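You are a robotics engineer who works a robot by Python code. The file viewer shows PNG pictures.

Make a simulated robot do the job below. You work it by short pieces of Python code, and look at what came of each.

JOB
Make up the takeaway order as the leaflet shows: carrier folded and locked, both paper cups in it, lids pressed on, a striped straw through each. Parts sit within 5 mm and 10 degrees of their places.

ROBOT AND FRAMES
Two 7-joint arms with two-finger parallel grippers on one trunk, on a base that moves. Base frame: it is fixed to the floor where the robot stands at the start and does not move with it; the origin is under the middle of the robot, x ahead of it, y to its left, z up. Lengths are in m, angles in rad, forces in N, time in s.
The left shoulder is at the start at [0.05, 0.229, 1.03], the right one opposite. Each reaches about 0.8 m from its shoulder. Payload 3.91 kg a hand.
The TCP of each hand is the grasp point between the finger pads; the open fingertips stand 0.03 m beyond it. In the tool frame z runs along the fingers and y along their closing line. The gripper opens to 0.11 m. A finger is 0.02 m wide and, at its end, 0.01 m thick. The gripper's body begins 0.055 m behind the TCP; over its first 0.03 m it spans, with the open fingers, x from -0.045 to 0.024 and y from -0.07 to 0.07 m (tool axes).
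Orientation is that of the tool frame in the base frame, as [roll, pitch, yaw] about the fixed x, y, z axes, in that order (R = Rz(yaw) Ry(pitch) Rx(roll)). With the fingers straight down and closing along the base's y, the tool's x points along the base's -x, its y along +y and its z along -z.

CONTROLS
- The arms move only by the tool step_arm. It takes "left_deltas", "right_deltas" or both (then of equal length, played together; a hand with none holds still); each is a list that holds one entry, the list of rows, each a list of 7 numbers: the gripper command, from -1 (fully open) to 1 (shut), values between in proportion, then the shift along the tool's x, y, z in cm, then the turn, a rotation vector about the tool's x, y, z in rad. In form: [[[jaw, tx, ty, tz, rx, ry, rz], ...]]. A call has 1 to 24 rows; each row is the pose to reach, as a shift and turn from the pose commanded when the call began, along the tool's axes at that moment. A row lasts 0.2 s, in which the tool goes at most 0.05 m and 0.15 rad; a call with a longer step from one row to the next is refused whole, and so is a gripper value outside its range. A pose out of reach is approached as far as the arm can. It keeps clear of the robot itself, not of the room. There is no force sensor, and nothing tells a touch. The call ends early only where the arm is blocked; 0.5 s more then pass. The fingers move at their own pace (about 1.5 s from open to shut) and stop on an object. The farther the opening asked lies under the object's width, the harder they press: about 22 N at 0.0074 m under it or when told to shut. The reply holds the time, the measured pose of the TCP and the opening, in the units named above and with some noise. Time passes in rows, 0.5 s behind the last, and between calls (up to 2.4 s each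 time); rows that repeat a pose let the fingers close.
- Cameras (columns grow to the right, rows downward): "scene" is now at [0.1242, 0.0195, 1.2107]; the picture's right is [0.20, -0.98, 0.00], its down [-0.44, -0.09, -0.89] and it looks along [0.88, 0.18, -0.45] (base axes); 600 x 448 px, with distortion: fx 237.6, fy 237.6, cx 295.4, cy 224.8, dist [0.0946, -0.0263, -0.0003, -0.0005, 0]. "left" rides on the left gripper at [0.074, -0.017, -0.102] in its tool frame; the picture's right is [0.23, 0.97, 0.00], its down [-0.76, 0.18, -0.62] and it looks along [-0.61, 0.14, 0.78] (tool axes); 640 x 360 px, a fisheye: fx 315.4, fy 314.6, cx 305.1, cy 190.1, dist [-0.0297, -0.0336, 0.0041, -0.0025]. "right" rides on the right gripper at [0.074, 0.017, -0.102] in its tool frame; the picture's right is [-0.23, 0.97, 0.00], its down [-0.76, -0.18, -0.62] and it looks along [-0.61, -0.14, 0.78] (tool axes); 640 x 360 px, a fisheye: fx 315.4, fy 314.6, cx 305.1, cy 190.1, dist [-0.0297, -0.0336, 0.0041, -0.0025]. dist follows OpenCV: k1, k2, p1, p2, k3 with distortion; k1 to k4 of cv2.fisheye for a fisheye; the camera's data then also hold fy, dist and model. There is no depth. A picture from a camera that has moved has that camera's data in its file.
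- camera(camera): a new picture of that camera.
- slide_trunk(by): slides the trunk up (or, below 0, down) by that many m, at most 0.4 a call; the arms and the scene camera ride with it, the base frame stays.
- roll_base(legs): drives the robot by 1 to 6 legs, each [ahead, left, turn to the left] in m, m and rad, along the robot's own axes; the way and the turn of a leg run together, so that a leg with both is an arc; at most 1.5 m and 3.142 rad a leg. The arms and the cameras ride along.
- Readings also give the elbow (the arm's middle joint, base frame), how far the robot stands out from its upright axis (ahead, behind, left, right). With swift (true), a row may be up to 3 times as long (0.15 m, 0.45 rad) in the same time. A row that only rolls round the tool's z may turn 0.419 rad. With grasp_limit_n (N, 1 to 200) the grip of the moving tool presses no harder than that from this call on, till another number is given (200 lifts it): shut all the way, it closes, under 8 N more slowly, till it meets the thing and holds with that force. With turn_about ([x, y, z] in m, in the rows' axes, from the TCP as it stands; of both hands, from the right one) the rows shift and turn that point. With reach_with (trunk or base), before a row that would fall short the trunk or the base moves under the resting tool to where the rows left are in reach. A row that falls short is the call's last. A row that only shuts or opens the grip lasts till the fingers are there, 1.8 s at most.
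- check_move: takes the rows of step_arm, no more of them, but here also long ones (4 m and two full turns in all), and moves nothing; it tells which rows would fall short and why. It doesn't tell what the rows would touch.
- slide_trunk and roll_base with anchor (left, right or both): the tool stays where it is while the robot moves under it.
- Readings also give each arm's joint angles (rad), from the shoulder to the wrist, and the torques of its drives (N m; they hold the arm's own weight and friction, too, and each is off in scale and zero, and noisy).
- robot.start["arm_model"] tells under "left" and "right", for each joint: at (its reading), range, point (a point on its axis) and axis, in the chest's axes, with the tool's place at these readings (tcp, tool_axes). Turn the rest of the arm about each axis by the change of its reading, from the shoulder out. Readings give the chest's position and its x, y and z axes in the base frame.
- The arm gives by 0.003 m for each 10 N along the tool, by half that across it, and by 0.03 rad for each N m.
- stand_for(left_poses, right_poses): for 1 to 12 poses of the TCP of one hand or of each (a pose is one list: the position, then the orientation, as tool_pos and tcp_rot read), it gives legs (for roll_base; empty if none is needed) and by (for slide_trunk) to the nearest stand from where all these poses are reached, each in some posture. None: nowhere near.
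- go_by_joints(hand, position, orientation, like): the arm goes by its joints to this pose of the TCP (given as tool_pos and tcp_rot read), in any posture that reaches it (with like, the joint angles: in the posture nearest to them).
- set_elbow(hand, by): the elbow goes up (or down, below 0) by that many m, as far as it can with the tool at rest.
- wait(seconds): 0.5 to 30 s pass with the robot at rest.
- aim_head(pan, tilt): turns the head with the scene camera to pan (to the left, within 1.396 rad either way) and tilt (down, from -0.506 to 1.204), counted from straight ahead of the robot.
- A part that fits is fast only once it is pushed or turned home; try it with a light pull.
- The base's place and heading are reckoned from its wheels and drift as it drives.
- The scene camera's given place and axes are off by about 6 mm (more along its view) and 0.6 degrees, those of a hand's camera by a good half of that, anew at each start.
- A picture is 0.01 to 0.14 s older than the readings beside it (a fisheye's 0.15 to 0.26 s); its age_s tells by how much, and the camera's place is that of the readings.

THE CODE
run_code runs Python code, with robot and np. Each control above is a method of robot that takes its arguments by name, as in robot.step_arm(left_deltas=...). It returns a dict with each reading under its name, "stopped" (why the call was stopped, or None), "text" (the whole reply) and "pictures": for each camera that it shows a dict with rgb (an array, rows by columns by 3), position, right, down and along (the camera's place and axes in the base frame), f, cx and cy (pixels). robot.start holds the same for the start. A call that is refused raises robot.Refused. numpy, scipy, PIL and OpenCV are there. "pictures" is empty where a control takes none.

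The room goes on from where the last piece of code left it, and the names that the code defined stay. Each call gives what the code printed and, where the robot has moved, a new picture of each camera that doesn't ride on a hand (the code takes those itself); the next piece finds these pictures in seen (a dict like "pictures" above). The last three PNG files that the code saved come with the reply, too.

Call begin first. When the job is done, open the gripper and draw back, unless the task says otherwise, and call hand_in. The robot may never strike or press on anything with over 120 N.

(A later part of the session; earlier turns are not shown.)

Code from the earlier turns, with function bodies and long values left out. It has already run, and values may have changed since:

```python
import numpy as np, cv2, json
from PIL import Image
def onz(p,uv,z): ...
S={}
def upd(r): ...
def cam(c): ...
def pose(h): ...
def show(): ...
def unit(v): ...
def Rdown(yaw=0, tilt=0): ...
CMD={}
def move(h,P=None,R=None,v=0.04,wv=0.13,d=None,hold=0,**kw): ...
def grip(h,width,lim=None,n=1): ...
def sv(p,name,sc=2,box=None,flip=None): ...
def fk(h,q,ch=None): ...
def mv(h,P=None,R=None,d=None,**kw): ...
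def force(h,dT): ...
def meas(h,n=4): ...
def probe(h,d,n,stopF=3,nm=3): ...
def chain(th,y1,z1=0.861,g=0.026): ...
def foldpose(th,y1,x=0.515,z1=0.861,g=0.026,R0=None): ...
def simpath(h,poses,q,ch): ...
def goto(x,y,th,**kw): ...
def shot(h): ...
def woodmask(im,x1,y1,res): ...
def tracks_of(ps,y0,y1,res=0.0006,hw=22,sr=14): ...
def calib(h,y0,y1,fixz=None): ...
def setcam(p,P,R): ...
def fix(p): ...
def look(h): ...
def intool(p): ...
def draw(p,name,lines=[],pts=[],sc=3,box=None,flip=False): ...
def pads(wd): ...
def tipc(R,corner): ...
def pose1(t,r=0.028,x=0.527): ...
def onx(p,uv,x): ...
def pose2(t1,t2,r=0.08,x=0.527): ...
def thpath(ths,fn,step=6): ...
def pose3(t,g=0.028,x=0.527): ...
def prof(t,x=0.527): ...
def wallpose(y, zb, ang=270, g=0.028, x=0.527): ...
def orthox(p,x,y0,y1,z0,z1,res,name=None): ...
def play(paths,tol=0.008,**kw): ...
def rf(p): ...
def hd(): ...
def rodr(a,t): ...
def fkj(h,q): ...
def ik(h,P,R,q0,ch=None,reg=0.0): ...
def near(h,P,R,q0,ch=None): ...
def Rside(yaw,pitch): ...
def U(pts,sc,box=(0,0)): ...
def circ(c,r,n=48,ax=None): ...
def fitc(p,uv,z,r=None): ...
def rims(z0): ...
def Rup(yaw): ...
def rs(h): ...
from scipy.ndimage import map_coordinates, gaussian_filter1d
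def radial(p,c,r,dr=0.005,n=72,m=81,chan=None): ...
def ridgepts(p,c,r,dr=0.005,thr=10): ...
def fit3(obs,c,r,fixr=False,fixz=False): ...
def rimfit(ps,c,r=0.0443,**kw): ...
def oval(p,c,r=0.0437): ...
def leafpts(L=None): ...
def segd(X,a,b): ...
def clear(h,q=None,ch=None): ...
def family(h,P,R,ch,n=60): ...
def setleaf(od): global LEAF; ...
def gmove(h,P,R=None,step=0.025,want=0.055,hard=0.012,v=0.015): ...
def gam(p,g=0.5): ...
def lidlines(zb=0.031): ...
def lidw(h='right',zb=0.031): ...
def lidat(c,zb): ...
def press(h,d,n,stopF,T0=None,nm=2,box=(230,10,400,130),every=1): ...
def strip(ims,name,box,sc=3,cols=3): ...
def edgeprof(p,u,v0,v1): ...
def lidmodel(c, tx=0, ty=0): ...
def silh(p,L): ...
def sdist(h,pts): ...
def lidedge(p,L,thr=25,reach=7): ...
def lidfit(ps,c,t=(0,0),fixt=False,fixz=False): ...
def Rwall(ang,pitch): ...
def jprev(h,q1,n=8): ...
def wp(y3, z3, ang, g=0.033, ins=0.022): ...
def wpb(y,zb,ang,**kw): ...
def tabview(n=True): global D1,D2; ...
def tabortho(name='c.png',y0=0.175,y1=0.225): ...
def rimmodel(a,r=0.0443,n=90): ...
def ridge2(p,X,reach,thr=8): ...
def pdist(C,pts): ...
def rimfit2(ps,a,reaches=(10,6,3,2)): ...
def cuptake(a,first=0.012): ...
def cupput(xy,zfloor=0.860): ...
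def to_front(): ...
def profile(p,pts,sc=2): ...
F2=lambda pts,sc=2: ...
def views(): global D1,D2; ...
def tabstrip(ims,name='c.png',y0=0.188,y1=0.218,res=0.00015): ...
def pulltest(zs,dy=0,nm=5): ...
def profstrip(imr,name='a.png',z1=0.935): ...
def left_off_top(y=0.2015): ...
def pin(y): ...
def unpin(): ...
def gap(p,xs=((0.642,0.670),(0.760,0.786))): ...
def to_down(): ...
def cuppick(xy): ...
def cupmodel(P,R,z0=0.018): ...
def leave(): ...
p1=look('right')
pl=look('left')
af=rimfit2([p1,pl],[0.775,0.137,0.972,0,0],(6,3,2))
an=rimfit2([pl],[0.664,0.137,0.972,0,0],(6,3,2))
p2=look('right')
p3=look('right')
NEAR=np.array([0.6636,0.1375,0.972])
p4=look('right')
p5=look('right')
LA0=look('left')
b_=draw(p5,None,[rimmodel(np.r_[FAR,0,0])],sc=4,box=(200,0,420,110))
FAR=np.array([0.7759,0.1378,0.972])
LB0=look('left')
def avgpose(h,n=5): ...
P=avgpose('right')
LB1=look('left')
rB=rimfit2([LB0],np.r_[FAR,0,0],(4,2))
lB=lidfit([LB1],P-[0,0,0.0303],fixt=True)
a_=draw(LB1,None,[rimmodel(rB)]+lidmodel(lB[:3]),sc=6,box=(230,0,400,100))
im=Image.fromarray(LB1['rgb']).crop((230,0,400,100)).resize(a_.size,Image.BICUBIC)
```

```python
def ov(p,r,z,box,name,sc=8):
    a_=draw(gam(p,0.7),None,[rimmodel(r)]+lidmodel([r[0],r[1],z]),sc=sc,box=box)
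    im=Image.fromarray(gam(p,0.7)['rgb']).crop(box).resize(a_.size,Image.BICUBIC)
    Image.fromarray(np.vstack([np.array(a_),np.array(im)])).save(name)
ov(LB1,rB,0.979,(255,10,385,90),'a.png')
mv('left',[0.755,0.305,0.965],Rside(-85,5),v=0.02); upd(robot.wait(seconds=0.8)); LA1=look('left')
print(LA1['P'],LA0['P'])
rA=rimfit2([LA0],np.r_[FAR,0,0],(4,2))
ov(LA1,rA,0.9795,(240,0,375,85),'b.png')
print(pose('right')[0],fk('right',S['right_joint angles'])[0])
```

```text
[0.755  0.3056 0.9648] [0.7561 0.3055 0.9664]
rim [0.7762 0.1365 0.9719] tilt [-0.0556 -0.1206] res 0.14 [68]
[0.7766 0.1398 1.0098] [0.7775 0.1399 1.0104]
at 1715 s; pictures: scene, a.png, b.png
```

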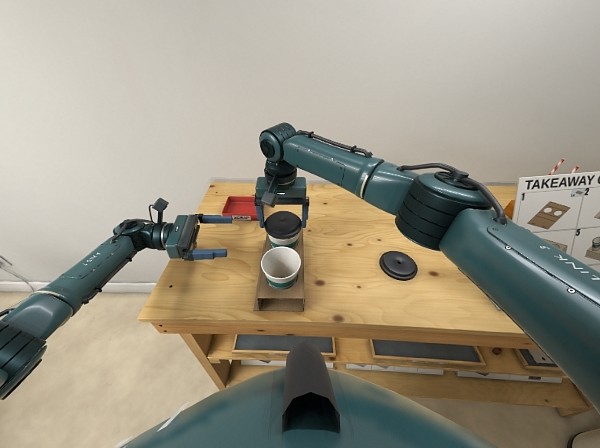

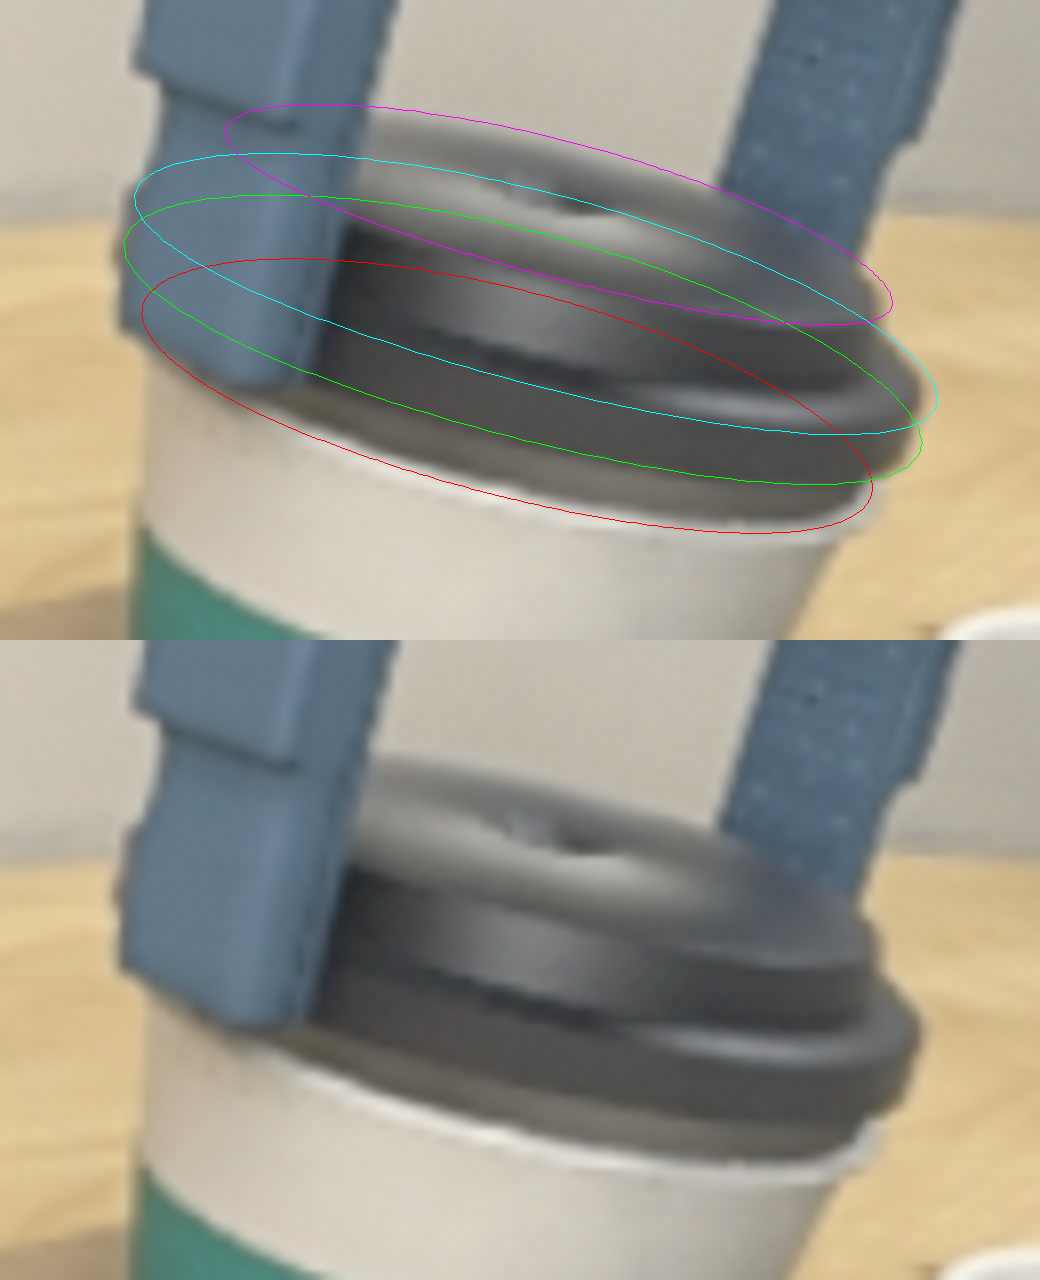

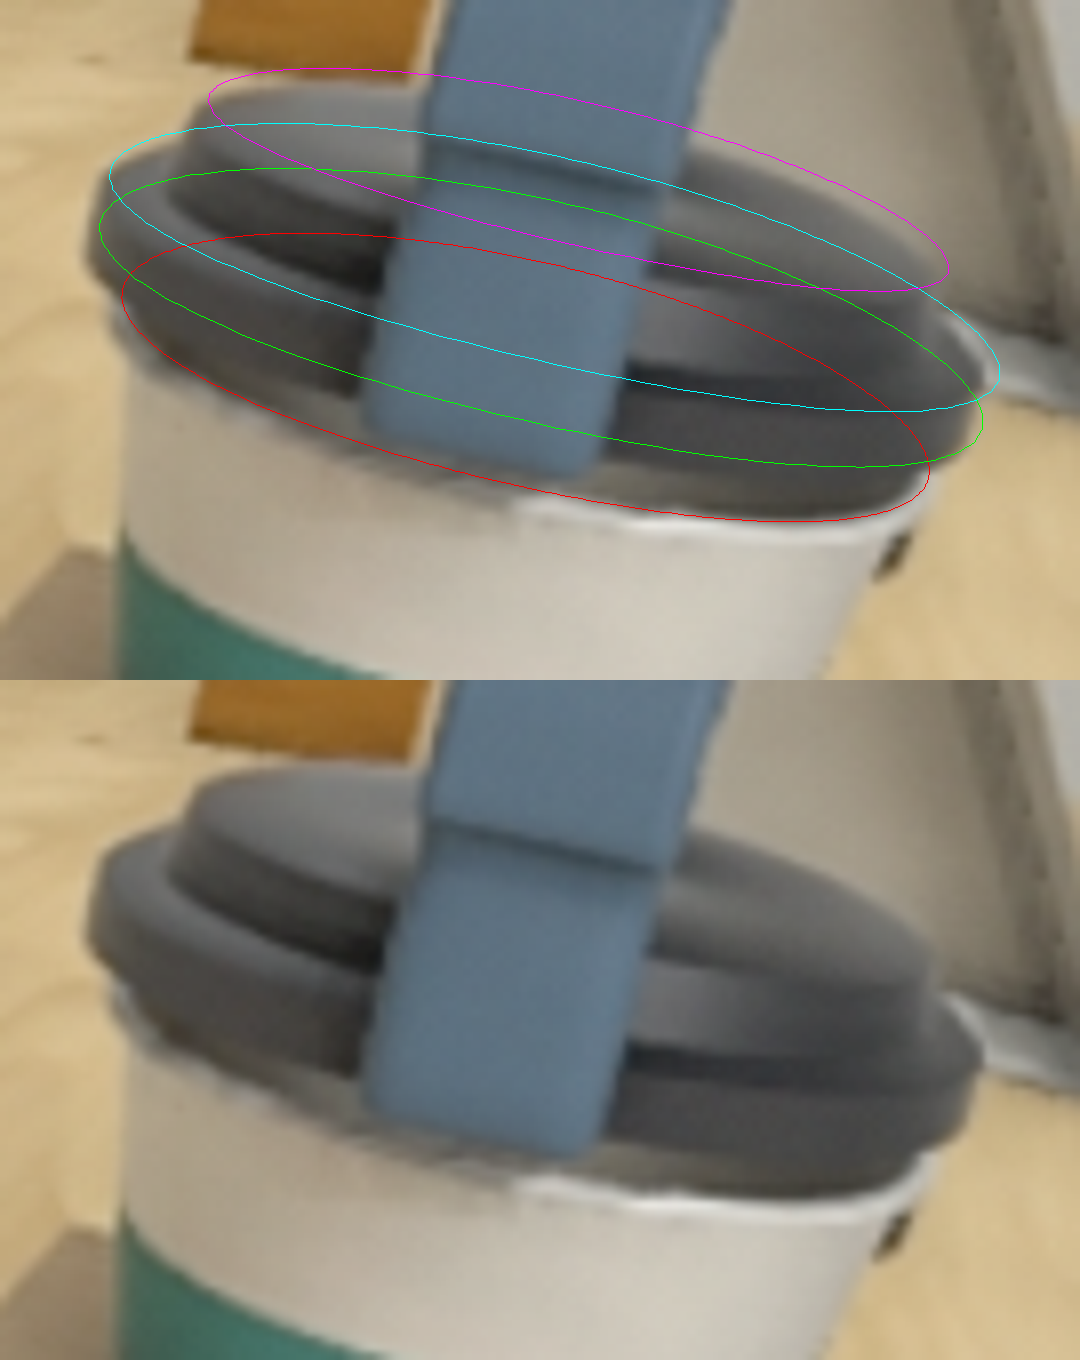

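```python
move('right',d=[-0.0011,-0.0011,0.0],v=0.002); upd(robot.wait(seconds=0.5)); print(pose('right')[0],fk('right',S['right_joint angles'])[0])
LA2=look('left'); ov(LA2,rA,0.979,(240,0,375,85),'b.png')
print(onz(LA1,U([(428,218),(930,358)],2),0.918))
grip('left',0.0,lim=20)
mv('left',[0.7195,0.26,0.945],Rside(-88,5),v=0.015)
mv('left',[0.7195,0.213,0.940],Rside(-88,5),v=0.01); upd(robot.wait(seconds=0.5))
LH=look('left'); draw(LH,'a.png',[[[0.605,0.190,0.918],[0.833,0.190,0.918]],rimmodel(rA)],sc=2); show()
ps=cam('scene'); sv(ps,'c.png',6,box=(190,180,340,320))
```

```text
[0.7762 0.1365 1.0106] [0.7761 0.139  1.0101]
[[0.8342 0.1898 0.918 ]
 [0.6095 0.1909 0.918 ]]
left width 0.0
left [0.7214 0.2143 0.9412] z [ 0.0354 -0.9958 -0.0847] y [-0.9994 -0.0353 -0.0023] w 0.0 elb [0.4296 0.4797 1.0226] q [ 0.59  0.52 -0.71  1.13 -0.84  1.22 -1.73]
right [0.7763 0.1366 1.0107] z [-0.002   0.0036 -1.    ] y [0.0014 1.     0.0036] w 0.0961 elb [ 0.5684 -0.08    1.1984] q [ 1.42 -0.08 -1.41  0.81  1.34 -1.59  0.87]
base [ 0.212   0.1045 -0.002 ] chest [0.2148 0.106  1.2427] t 1721.8 out [0.61, 0.295, 0.444, 0.295]
at 1722 s; pictures: scene, b.png, a.png, c.png
```

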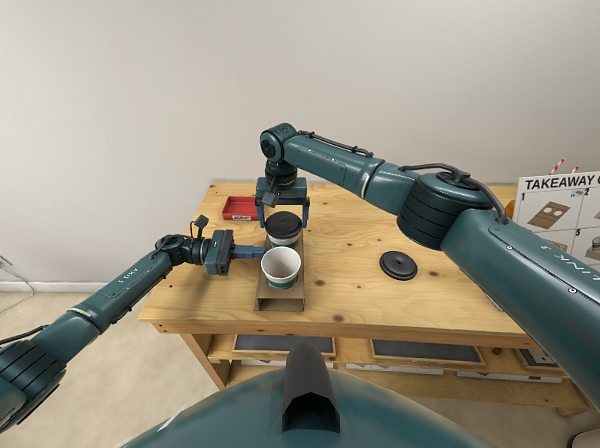

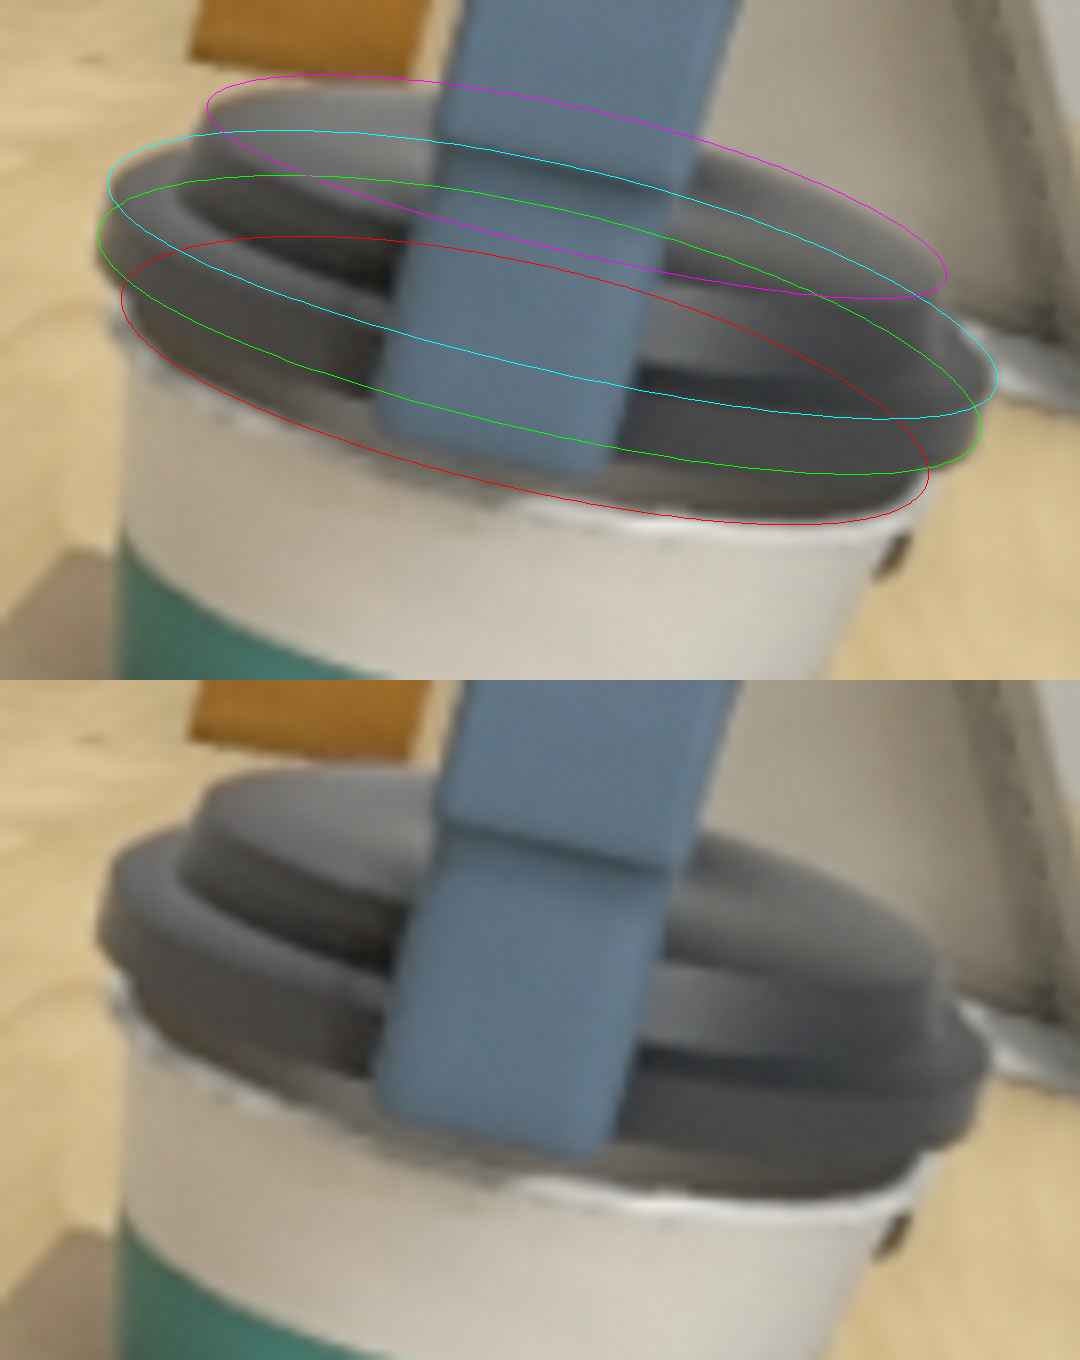

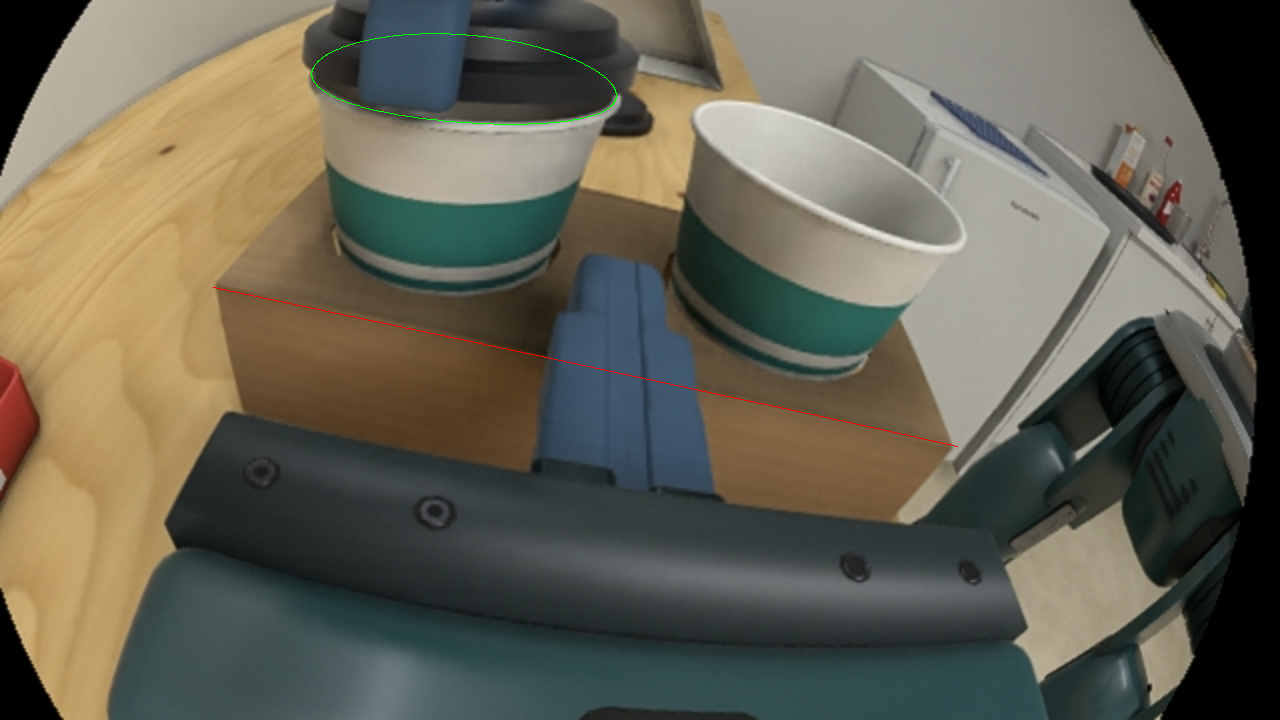

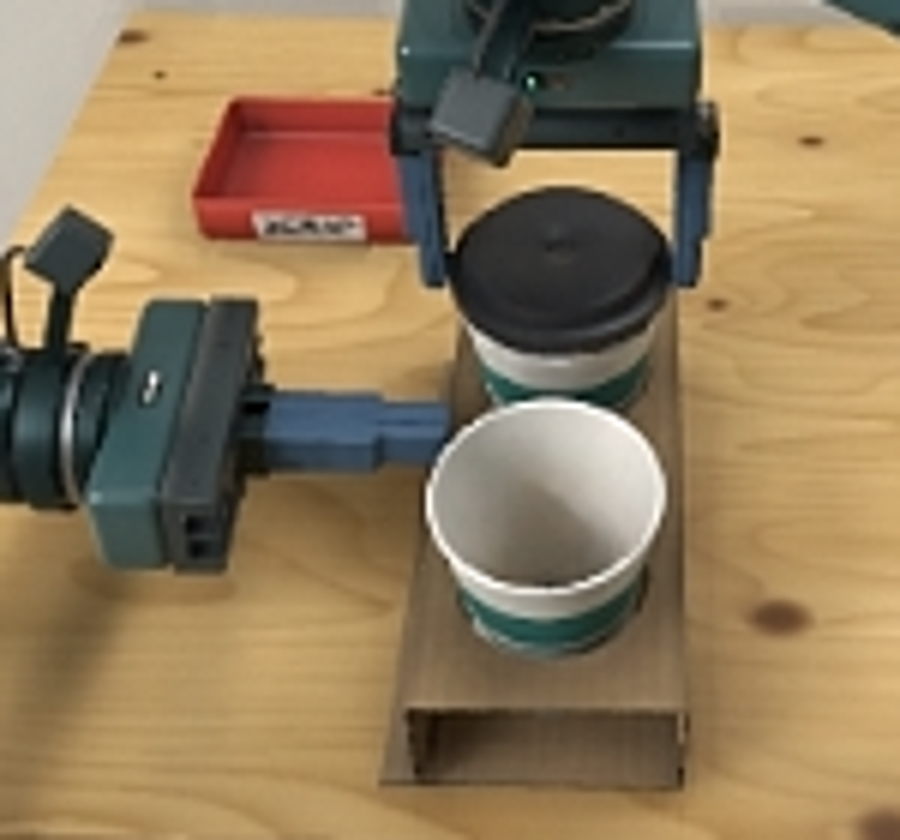

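```python
move('left',d=[0,0.0005,-0.007],v=0.003)
TL0,ims=press('left',[0,0,-0.001],12,6.0)
LH1=look('left'); draw(LH1,'a.png',[[[0.605,0.190,0.918],[0.833,0.190,0.918]],rimmodel(rA)],sc=2); show()
```

```text
0 cmd [0.7195 0.2135 0.932 ] meas [0.7202 0.2148 0.9341] fk [0.7217 0.2152 0.9337] F [-0.4  0.5  0.1] chest 1.2427
1 cmd [0.7195 0.2135 0.931 ] meas [0.7211 0.214  0.9328] fk [0.7217 0.2151 0.9328] F [-0.6  0.7  0.2] chest 1.2427
2 cmd [0.7195 0.2135 0.93  ] meas [0.72   0.2145 0.9316] fk [0.7215 0.2153 0.9318] F [-0.5  0.6  0.1] chest 1.2427
3 cmd [0.7195 0.2135 0.929 ] meas [0.7199 0.2146 0.9313] fk [0.7214 0.2156 0.9308] F [-0.6  0.9  3.1] chest 1.2427
4 cmd [0.7195 0.2135 0.928 ] meas [0.7214 0.2143 0.9306] fk [0.7215 0.2154 0.9307] F [-1.  1.  5.] chest 1.2427
5 cmd [0.7195 0.2135 0.927 ] meas [0.7215 0.2141 0.9305] fk [0.7213 0.2148 0.9311] F [-1.1  0.9  6.9] chest 1.2427
left [0.7215 0.2141 0.9305] z [ 0.0355 -0.9964 -0.0766] y [-0.9994 -0.0352 -0.0046] w 0.0 elb [0.4337 0.4742 1.0177] q [ 0.59  0.5  -0.71  1.08 -0.83  1.24 -1.76]
right [0.7753 0.1377 1.0096] z [-0.002   0.0036 -1.    ] y [0.0014 1.     0.0036] w 0.0961 elb [ 0.5684 -0.08    1.1984] q [ 1.42 -0.08 -1.41  0.81  1.34 -1.59  0.88]
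base [ 0.212   0.1045 -0.002 ] chest [0.2143 0.1059 1.2427] t 1736.2 out [0.609, 0.295, 0.438, 0.295]
at 1736 s; pictures: scene, a.png
```

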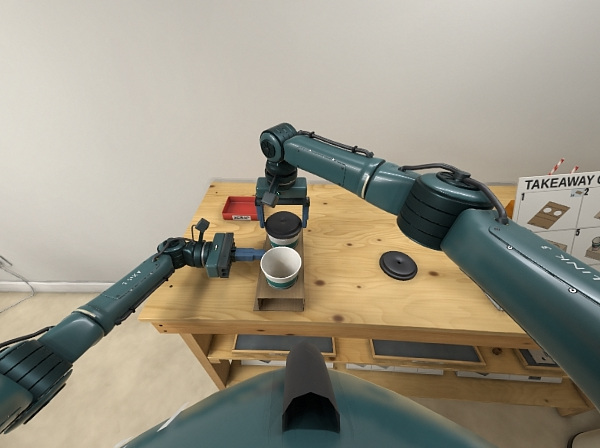

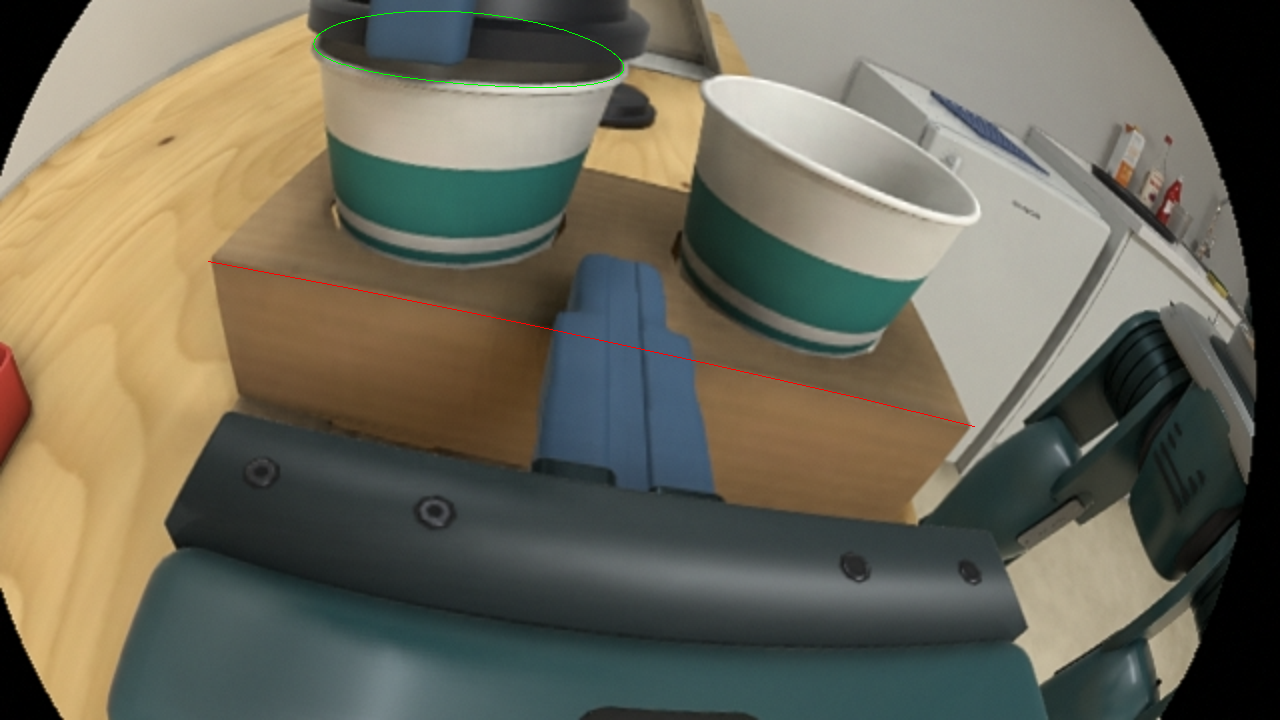

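```python
TR0,ims=press('right',[0,0,-0.0012],12,2.0)
strip([gam(p,0.7) for p in [LH1]+ims],'a.png',(140,0,340,70),sc=3,cols=2)
print(S['right_gripper_width'],np.round(force('left',np.array(S['left_joint torques'])-TL0),1))
```

```text
0 cmd [0.7748 0.1367 1.0058] meas [0.7745 0.1372 1.0089] fk [0.7751 0.1388 1.0096] F [ 0.8  0.3 -0.5] chest 1.2427
1 cmd [0.7748 0.1367 1.0046] meas [0.7749 0.1373 1.0084] fk [0.7761 0.1376 1.0084] F [ 0.7  0.2 -0.2] chest 1.2427
2 cmd [0.7748 0.1367 1.0034] meas [0.7745 0.1372 1.0076] fk [0.775  0.1387 1.0077] F [0.6 0.5 0. ] chest 1.2427
3 cmd [0.7748 0.1367 1.0022] meas [0.7746 0.1362 1.0067] fk [0.7746 0.1382 1.0057] F [ 0.7  0.1 -0.1] chest 1.2427
4 cmd [0.7748 0.1367 1.001 ] meas [0.7751 0.1369 1.0042] fk [0.7752 0.1378 1.005 ] F [ 0.6  0.4 -0.1] chest 1.2427
5 cmd [0.7748 0.1367 0.9998] meas [0.7748 0.1385 1.0043] fk [0.7751 0.1382 1.0035] F [-0.  -0.2 -0.1] chest 1.2427
6 cmd [0.7748 0.1367 0.9986] meas [0.7747 0.138  1.0016] fk [0.7749 0.1378 1.0015] F [ 1.   0.7 -0.1] chest 1.2427
7 cmd [0.7748 0.1367 0.9974] meas [0.7752 0.1377 1.0015] fk [0.7754 0.1391 1.0013] F [0.4 0.3 3.1] chest 1.2424
0.096 [-0.3 -0.   6.1]
at 1755 s; pictures: scene, a.png
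```

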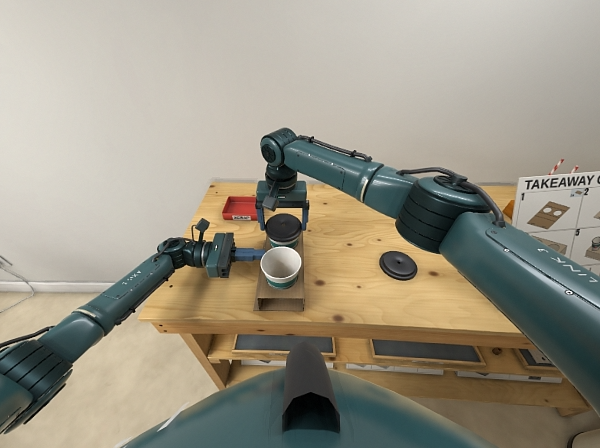

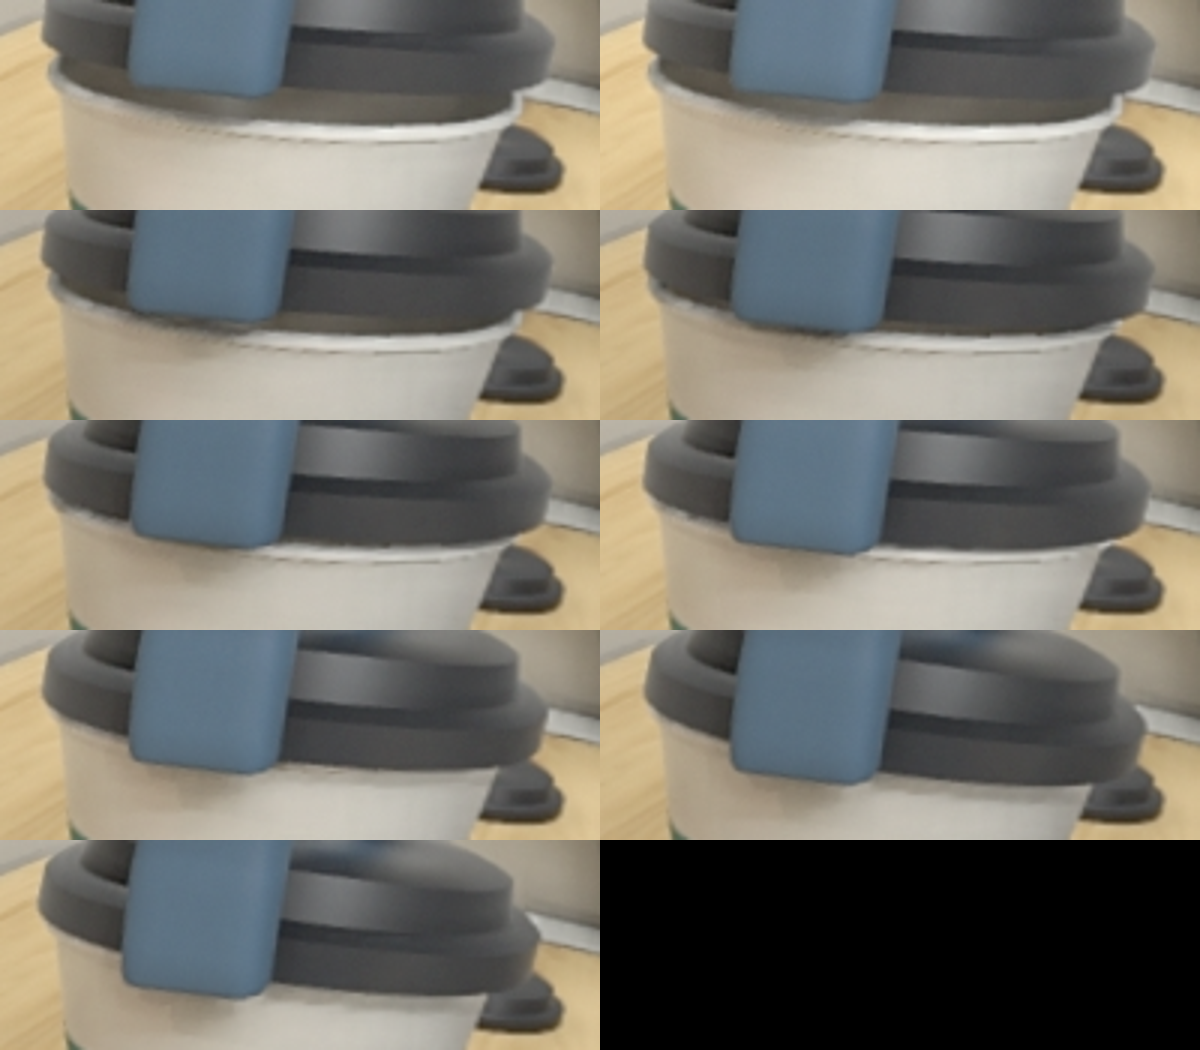

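```python
G=look('right'); L=look('left')
draw(intool(gam(G)),'a.png',lidlines(0.0303),sc=4,box=(180,30,440,250))
b=lidfit([G],G['P']-[0,0,0.0303]); print(G['R'].T@(b[:3]-G['P']))
ims2=[]
for p,z in ((ims[4],0.9745),(ims[5],0.9732),(ims[6],0.9715),(L,0.971)):
    q=dict(p)
    for k in ('position','right','down','along'): q[k]=LH1[k]
    ims2.append(np.array(draw(gam(q,0.7),None,lidmodel([rA[0],rA[1],z])[:1],sc=5,box=(140,0,340,70))))
Image.fromarray(np.vstack(ims2)).save('b.png')
```

```text
lid [0.7756 0.1376 0.9709] tilt [ 0.9087 -4.4819] res 0.17 [127]
[-0.0004 -0.0004  0.0306]
at 1756 s; pictures: scene, a.png, b.png
```

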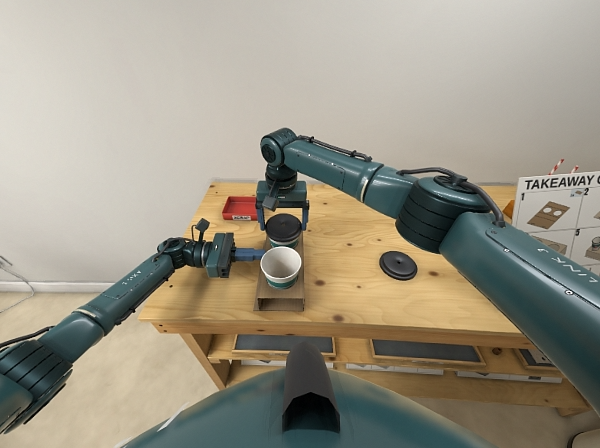

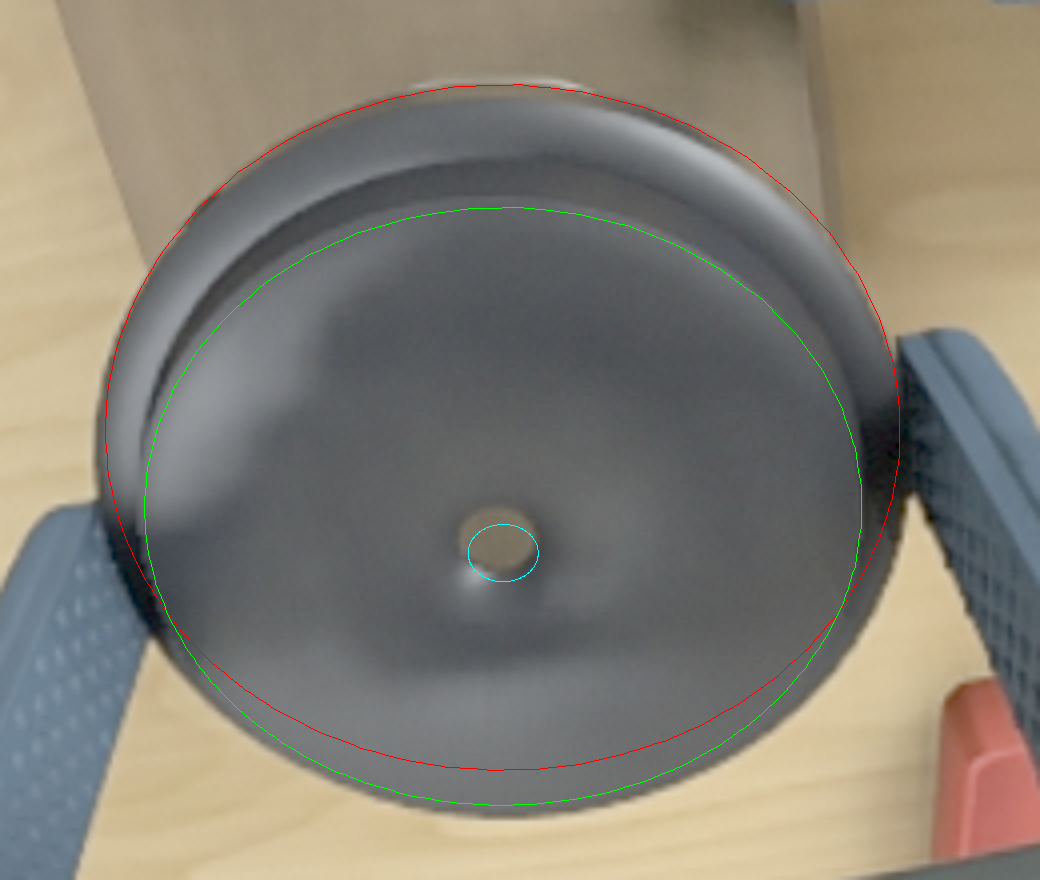

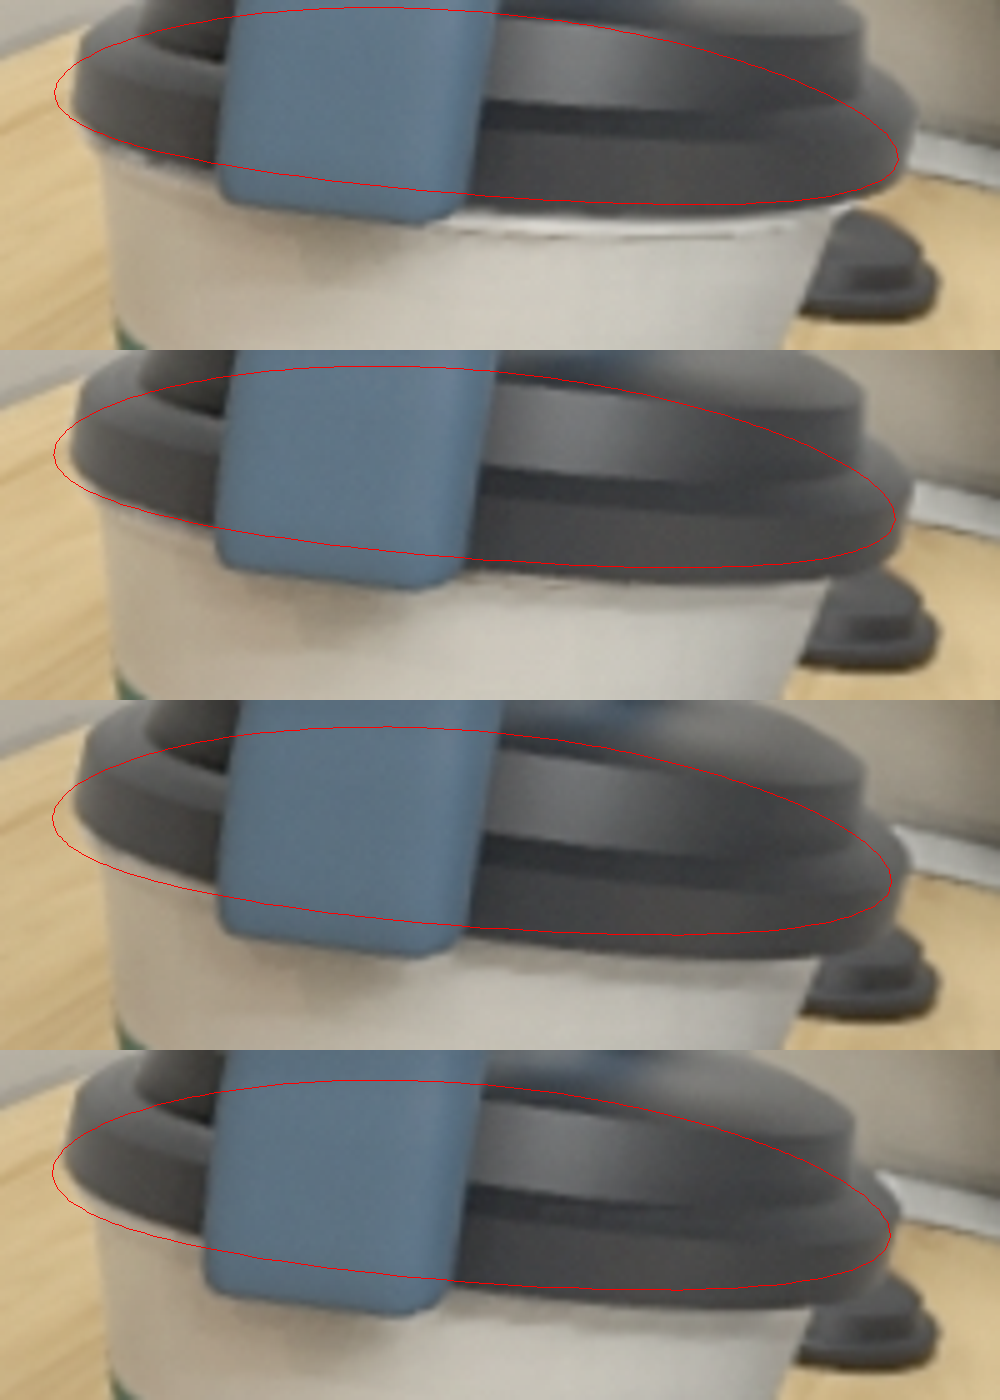

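```python
move('right',d=[0,0,0.0022],v=0.002)
move('right',d=[0.0016,0,0.0],v=0.001); upd(robot.wait(seconds=0.5))
L0=look('left'); print(pose('right')[0],fk('right',S['right_joint angles'])[0])
_,ims=press('right',[0,0,-0.001],7,2.0,T0=TR0)
def ovl(ps,z,c,name='b.png',box=(140,0,340,70),sc=3,cols=2):
    out=[]
    for p in ps:
        q=dict(p)
        for k in ('position','right','down','along'): q[k]=LH1[k]
        out.append(np.array(draw(gam(q,0.7),None,lidmodel([c[0],c[1],z])[:1],sc=sc,box=box)))
    while len(out)%cols: out.append(out[0]*0)
    Image.fromarray(np.vstack([np.hstack(out[i:i+cols]) for i in range(0,len(out),cols)])).save(name)
ovl([L0]+ims,0.968,rA)
G=look('right'); b=lidfit([G],G['P']-[0,0,0.0303]); print(G['R'].T@(b[:3]-G['P']))
```

```text
[0.7764 0.1367 1.002 ] [0.7766 0.138  1.0018]
0 cmd [0.7764 0.1367 0.9986] meas [0.777  0.1379 1.0016] fk [0.7774 0.1375 1.0004] F [ 1.   0.4 -0.1] chest 1.2424
1 cmd [0.7764 0.1367 0.9976] meas [0.7759 0.1369 1.0003] fk [0.7764 0.1385 1.0002] F [1.  0.2 0.1] chest 1.2424
2 cmd [0.7764 0.1367 0.9966] meas [0.7764 0.1376 1.0002] fk [0.7774 0.1382 0.9997] F [ 0.9 -0.   0. ] chest 1.2424
3 cmd [0.7764 0.1367 0.9956] meas [0.7759 0.1368 0.9992] fk [0.7773 0.1374 0.9984] F [ 0.6  0.1 -0.5] chest 1.2424
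4 cmd [0.7764 0.1367 0.9946] meas [0.7768 0.1361 0.9974] fk [0.777  0.1376 0.9987] F [ 0.6 -0.3  2.8] chest 1.2424
lid [0.777  0.1364 0.9672] tilt [ 0.2644 -1.052 ] res 0.25 [125]
[-0.0004 -0.0004  0.0306]
at 1769 s; pictures: scene, b.png
```

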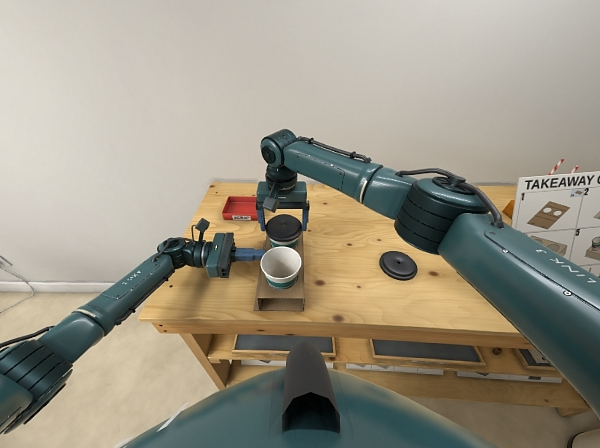

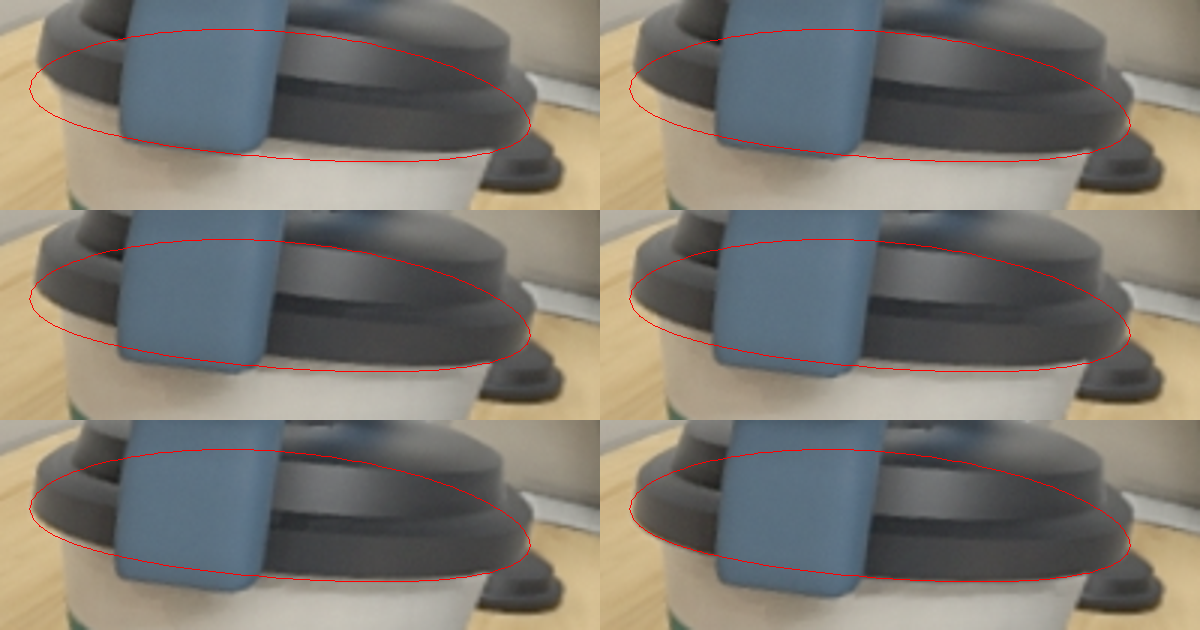

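```python
move('right',d=[0,0,0.001],v=0.002)
grip('right',0.108,n=2)
move('right',d=[0,0,0.028],v=0.007)
upd(robot.wait(seconds=0.5))
LR0=look('left'); G0=look('right'); b=lidfit([G0],[0.7765,0.137,0.9675],fixt=True); b_=lidfit([G0,LR0],b[:3])
grip('right',0.056,lim=20)
print(pose('right')[0],fk('right',S['right_joint angles'])[0],CMD['right'][0])
sv(LR0,'a.png',4,box=(100,0,400,160)); draw(gam(G0),'b.png',lidmodel(b[:3]),sc=3,box=(170,0,450,250))
print(np.round(force('left',np.array(S['left_joint torques'])-TL0),1))
```

```text
right width 0.1078
lid [0.7779 0.1371 0.9685] tilt [ 0.     -0.0005] res 0.17 [120]
lid [0.7778 0.1373 0.9683] tilt [-0.6138 -0.7858] res 0.17 [120, 57]
right width 0.0558
[0.7777 0.1369 1.0265] [0.7763 0.1383 1.0268] [0.7764 0.1367 1.0236]
[-0.6  0.2  6.5]
at 1774 s; pictures: scene, a.png, b.png
```

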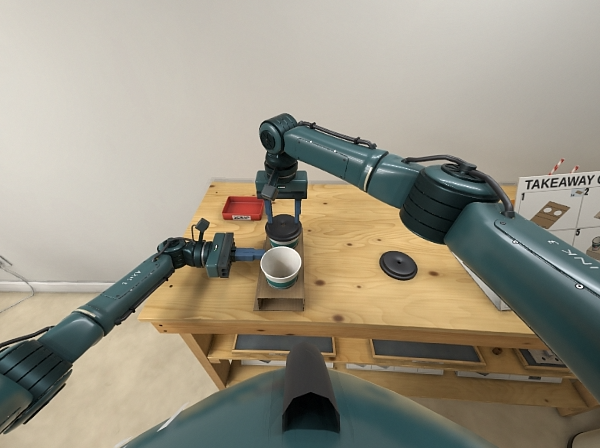

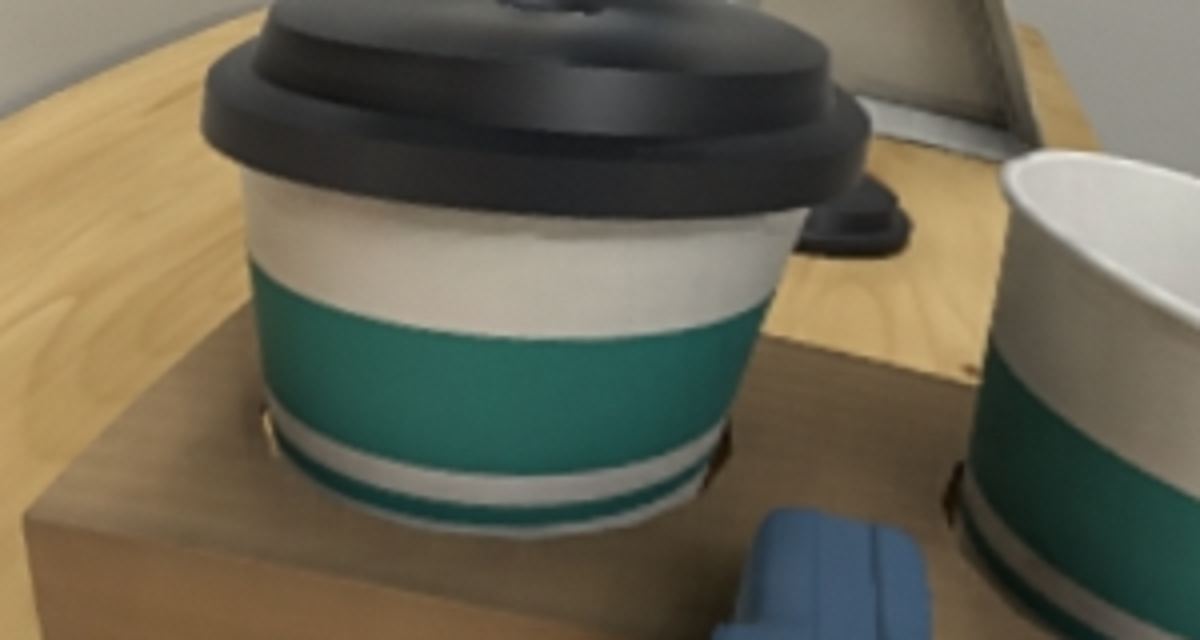

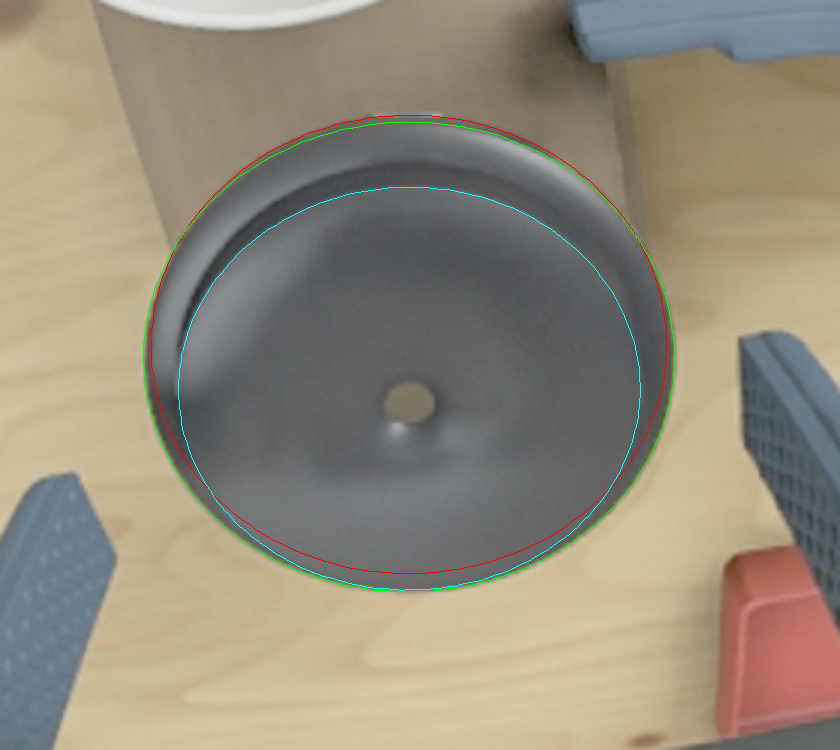

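```python
def edge(p,a,b,n=160,ch=None):
    g=p['rgb'].astype(float).mean(2) if ch is None else p['rgb'][...,ch].astype(float)
    a=np.array(a,float); b=np.array(b,float); t=unit(b-a); nn=np.array([-t[1],t[0]]); s=np.linspace(0,1,n)
    v=np.mean([map_coordinates(g,(a+k*nn+s[:,None]*(b-a)).T[::-1],order=3) for k in (-2,-1,0,1,2)],0)
    d=np.abs(np.gradient(v)); i=d.argmax(); m=np.abs(np.arange(n)-i)<n*2.0/np.linalg.norm(b-a); wgt=d[m]**2
    return (s[m]@wgt/wgt.sum())*np.linalg.norm(b-a)
def trk(p):
    lid=[edge(p,(u,v-7),(u,v+9)) for u,v in ((180,47),(240,54),(285,53))]
    band=[edge(p,(u,v-7),(u,v+9),ch=0) for u,v in ((185,77),(240,85),(275,81))]
    side=[edge(p,(155,55),(168,55)),edge(p,(287,66),(303,70))]
    return np.round(np.array(band)-lid,2),np.round(band,2),np.round(side,2)
print(*trk(LR0))
move('right',[0.7764,0.1367,1.0135],v=0.004)
TR0,ims=press('right',[0,0,-0.001],14,11.5)
for p in ims: print(*trk(p))
strip([gam(p,0.7) for p in [LR0,ims[len(ims)//2],ims[-2],ims[-1]]],'a.png',(130,0,350,150),sc=3,cols=2)
print(np.round(force('left',np.array(S['left_joint torques'])-TL0),1))
```

```text
[ 0.4  -0.58 -0.73] [7.09 6.2  7.12] [5.87 8.77]
0 cmd [0.7764 0.1367 1.0125] meas [0.7767 0.1366 1.0165] fk [0.7767 0.1381 1.0155] F [0.  0.1 1.6] chest 1.2420
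1 cmd [0.7764 0.1367 1.0115] meas [0.7765 0.1366 1.0164] fk [0.7767 0.1375 1.0157] F [ 0.6 -0.1  3.5] chest 1.2420
2 cmd [0.7764 0.1367 1.0105] meas [0.7769 0.1375 1.0159] fk [0.7772 0.1375 1.0154] F [-0.5 -1.   5.3] chest 1.2420
3 cmd [0.7764 0.1367 1.0095] meas [0.7766 0.1377 1.0159] fk [0.7765 0.1389 1.0158] F [ 0.4 -0.1  6.8] chest 1.2420
4 cmd [0.7764 0.1367 1.0085] meas [0.777  0.1379 1.0158] fk [0.7768 0.1383 1.0155] F [-0.9 -1.2  8.8] chest 1.2416
5 cmd [0.7764 0.1367 1.0075] meas [0.7768 0.1377 1.0158] fk [0.7761 0.1382 1.0148] F [0.  0.1 9.4] chest 1.2416
6 cmd [0.7764 0.1367 1.0065] meas [0.7765 0.1374 1.0158] fk [0.7767 0.1369 1.015 ] F [ 0.6  0.6 10. ] chest 1.2416
7 cmd [0.7764 0.1367 1.0055] meas [0.777  0.1379 1.0157] fk [0.7766 0.1375 1.0146] F [-0.9 -1.2 12.9] chest 1.2416
[ 0.28 -0.6  -0.62] [6.8  6.34 7.42] [6.81 9.4 ]
[ 0.31 -0.67 -0.78] [6.99 6.7  7.55] [6.88 9.66]
[ 0.19 -0.65 -0.8 ] [7.44 6.82 7.41] [6.03 8.72]
[ 0.28 -0.52 -1.12] [7.68 7.25 7.64] [6.05 8.95]
[ 0.35 -0.58 -0.96] [8.33 7.26 7.5 ] [4.83 7.98]
[ 0.27 -0.51 -1.06] [7.78 7.22 7.51] [5.51 8.5 ]
[ 0.27 -0.62 -1.  ] [7.48 6.98 7.48] [5.88 8.61]
[ 0.32 -0.62 -1.15] [8.39 7.28 7.36] [5.1  7.34]
[-0.7  0.4  5.7]
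at 1793 s; pictures: scene, a.png
```

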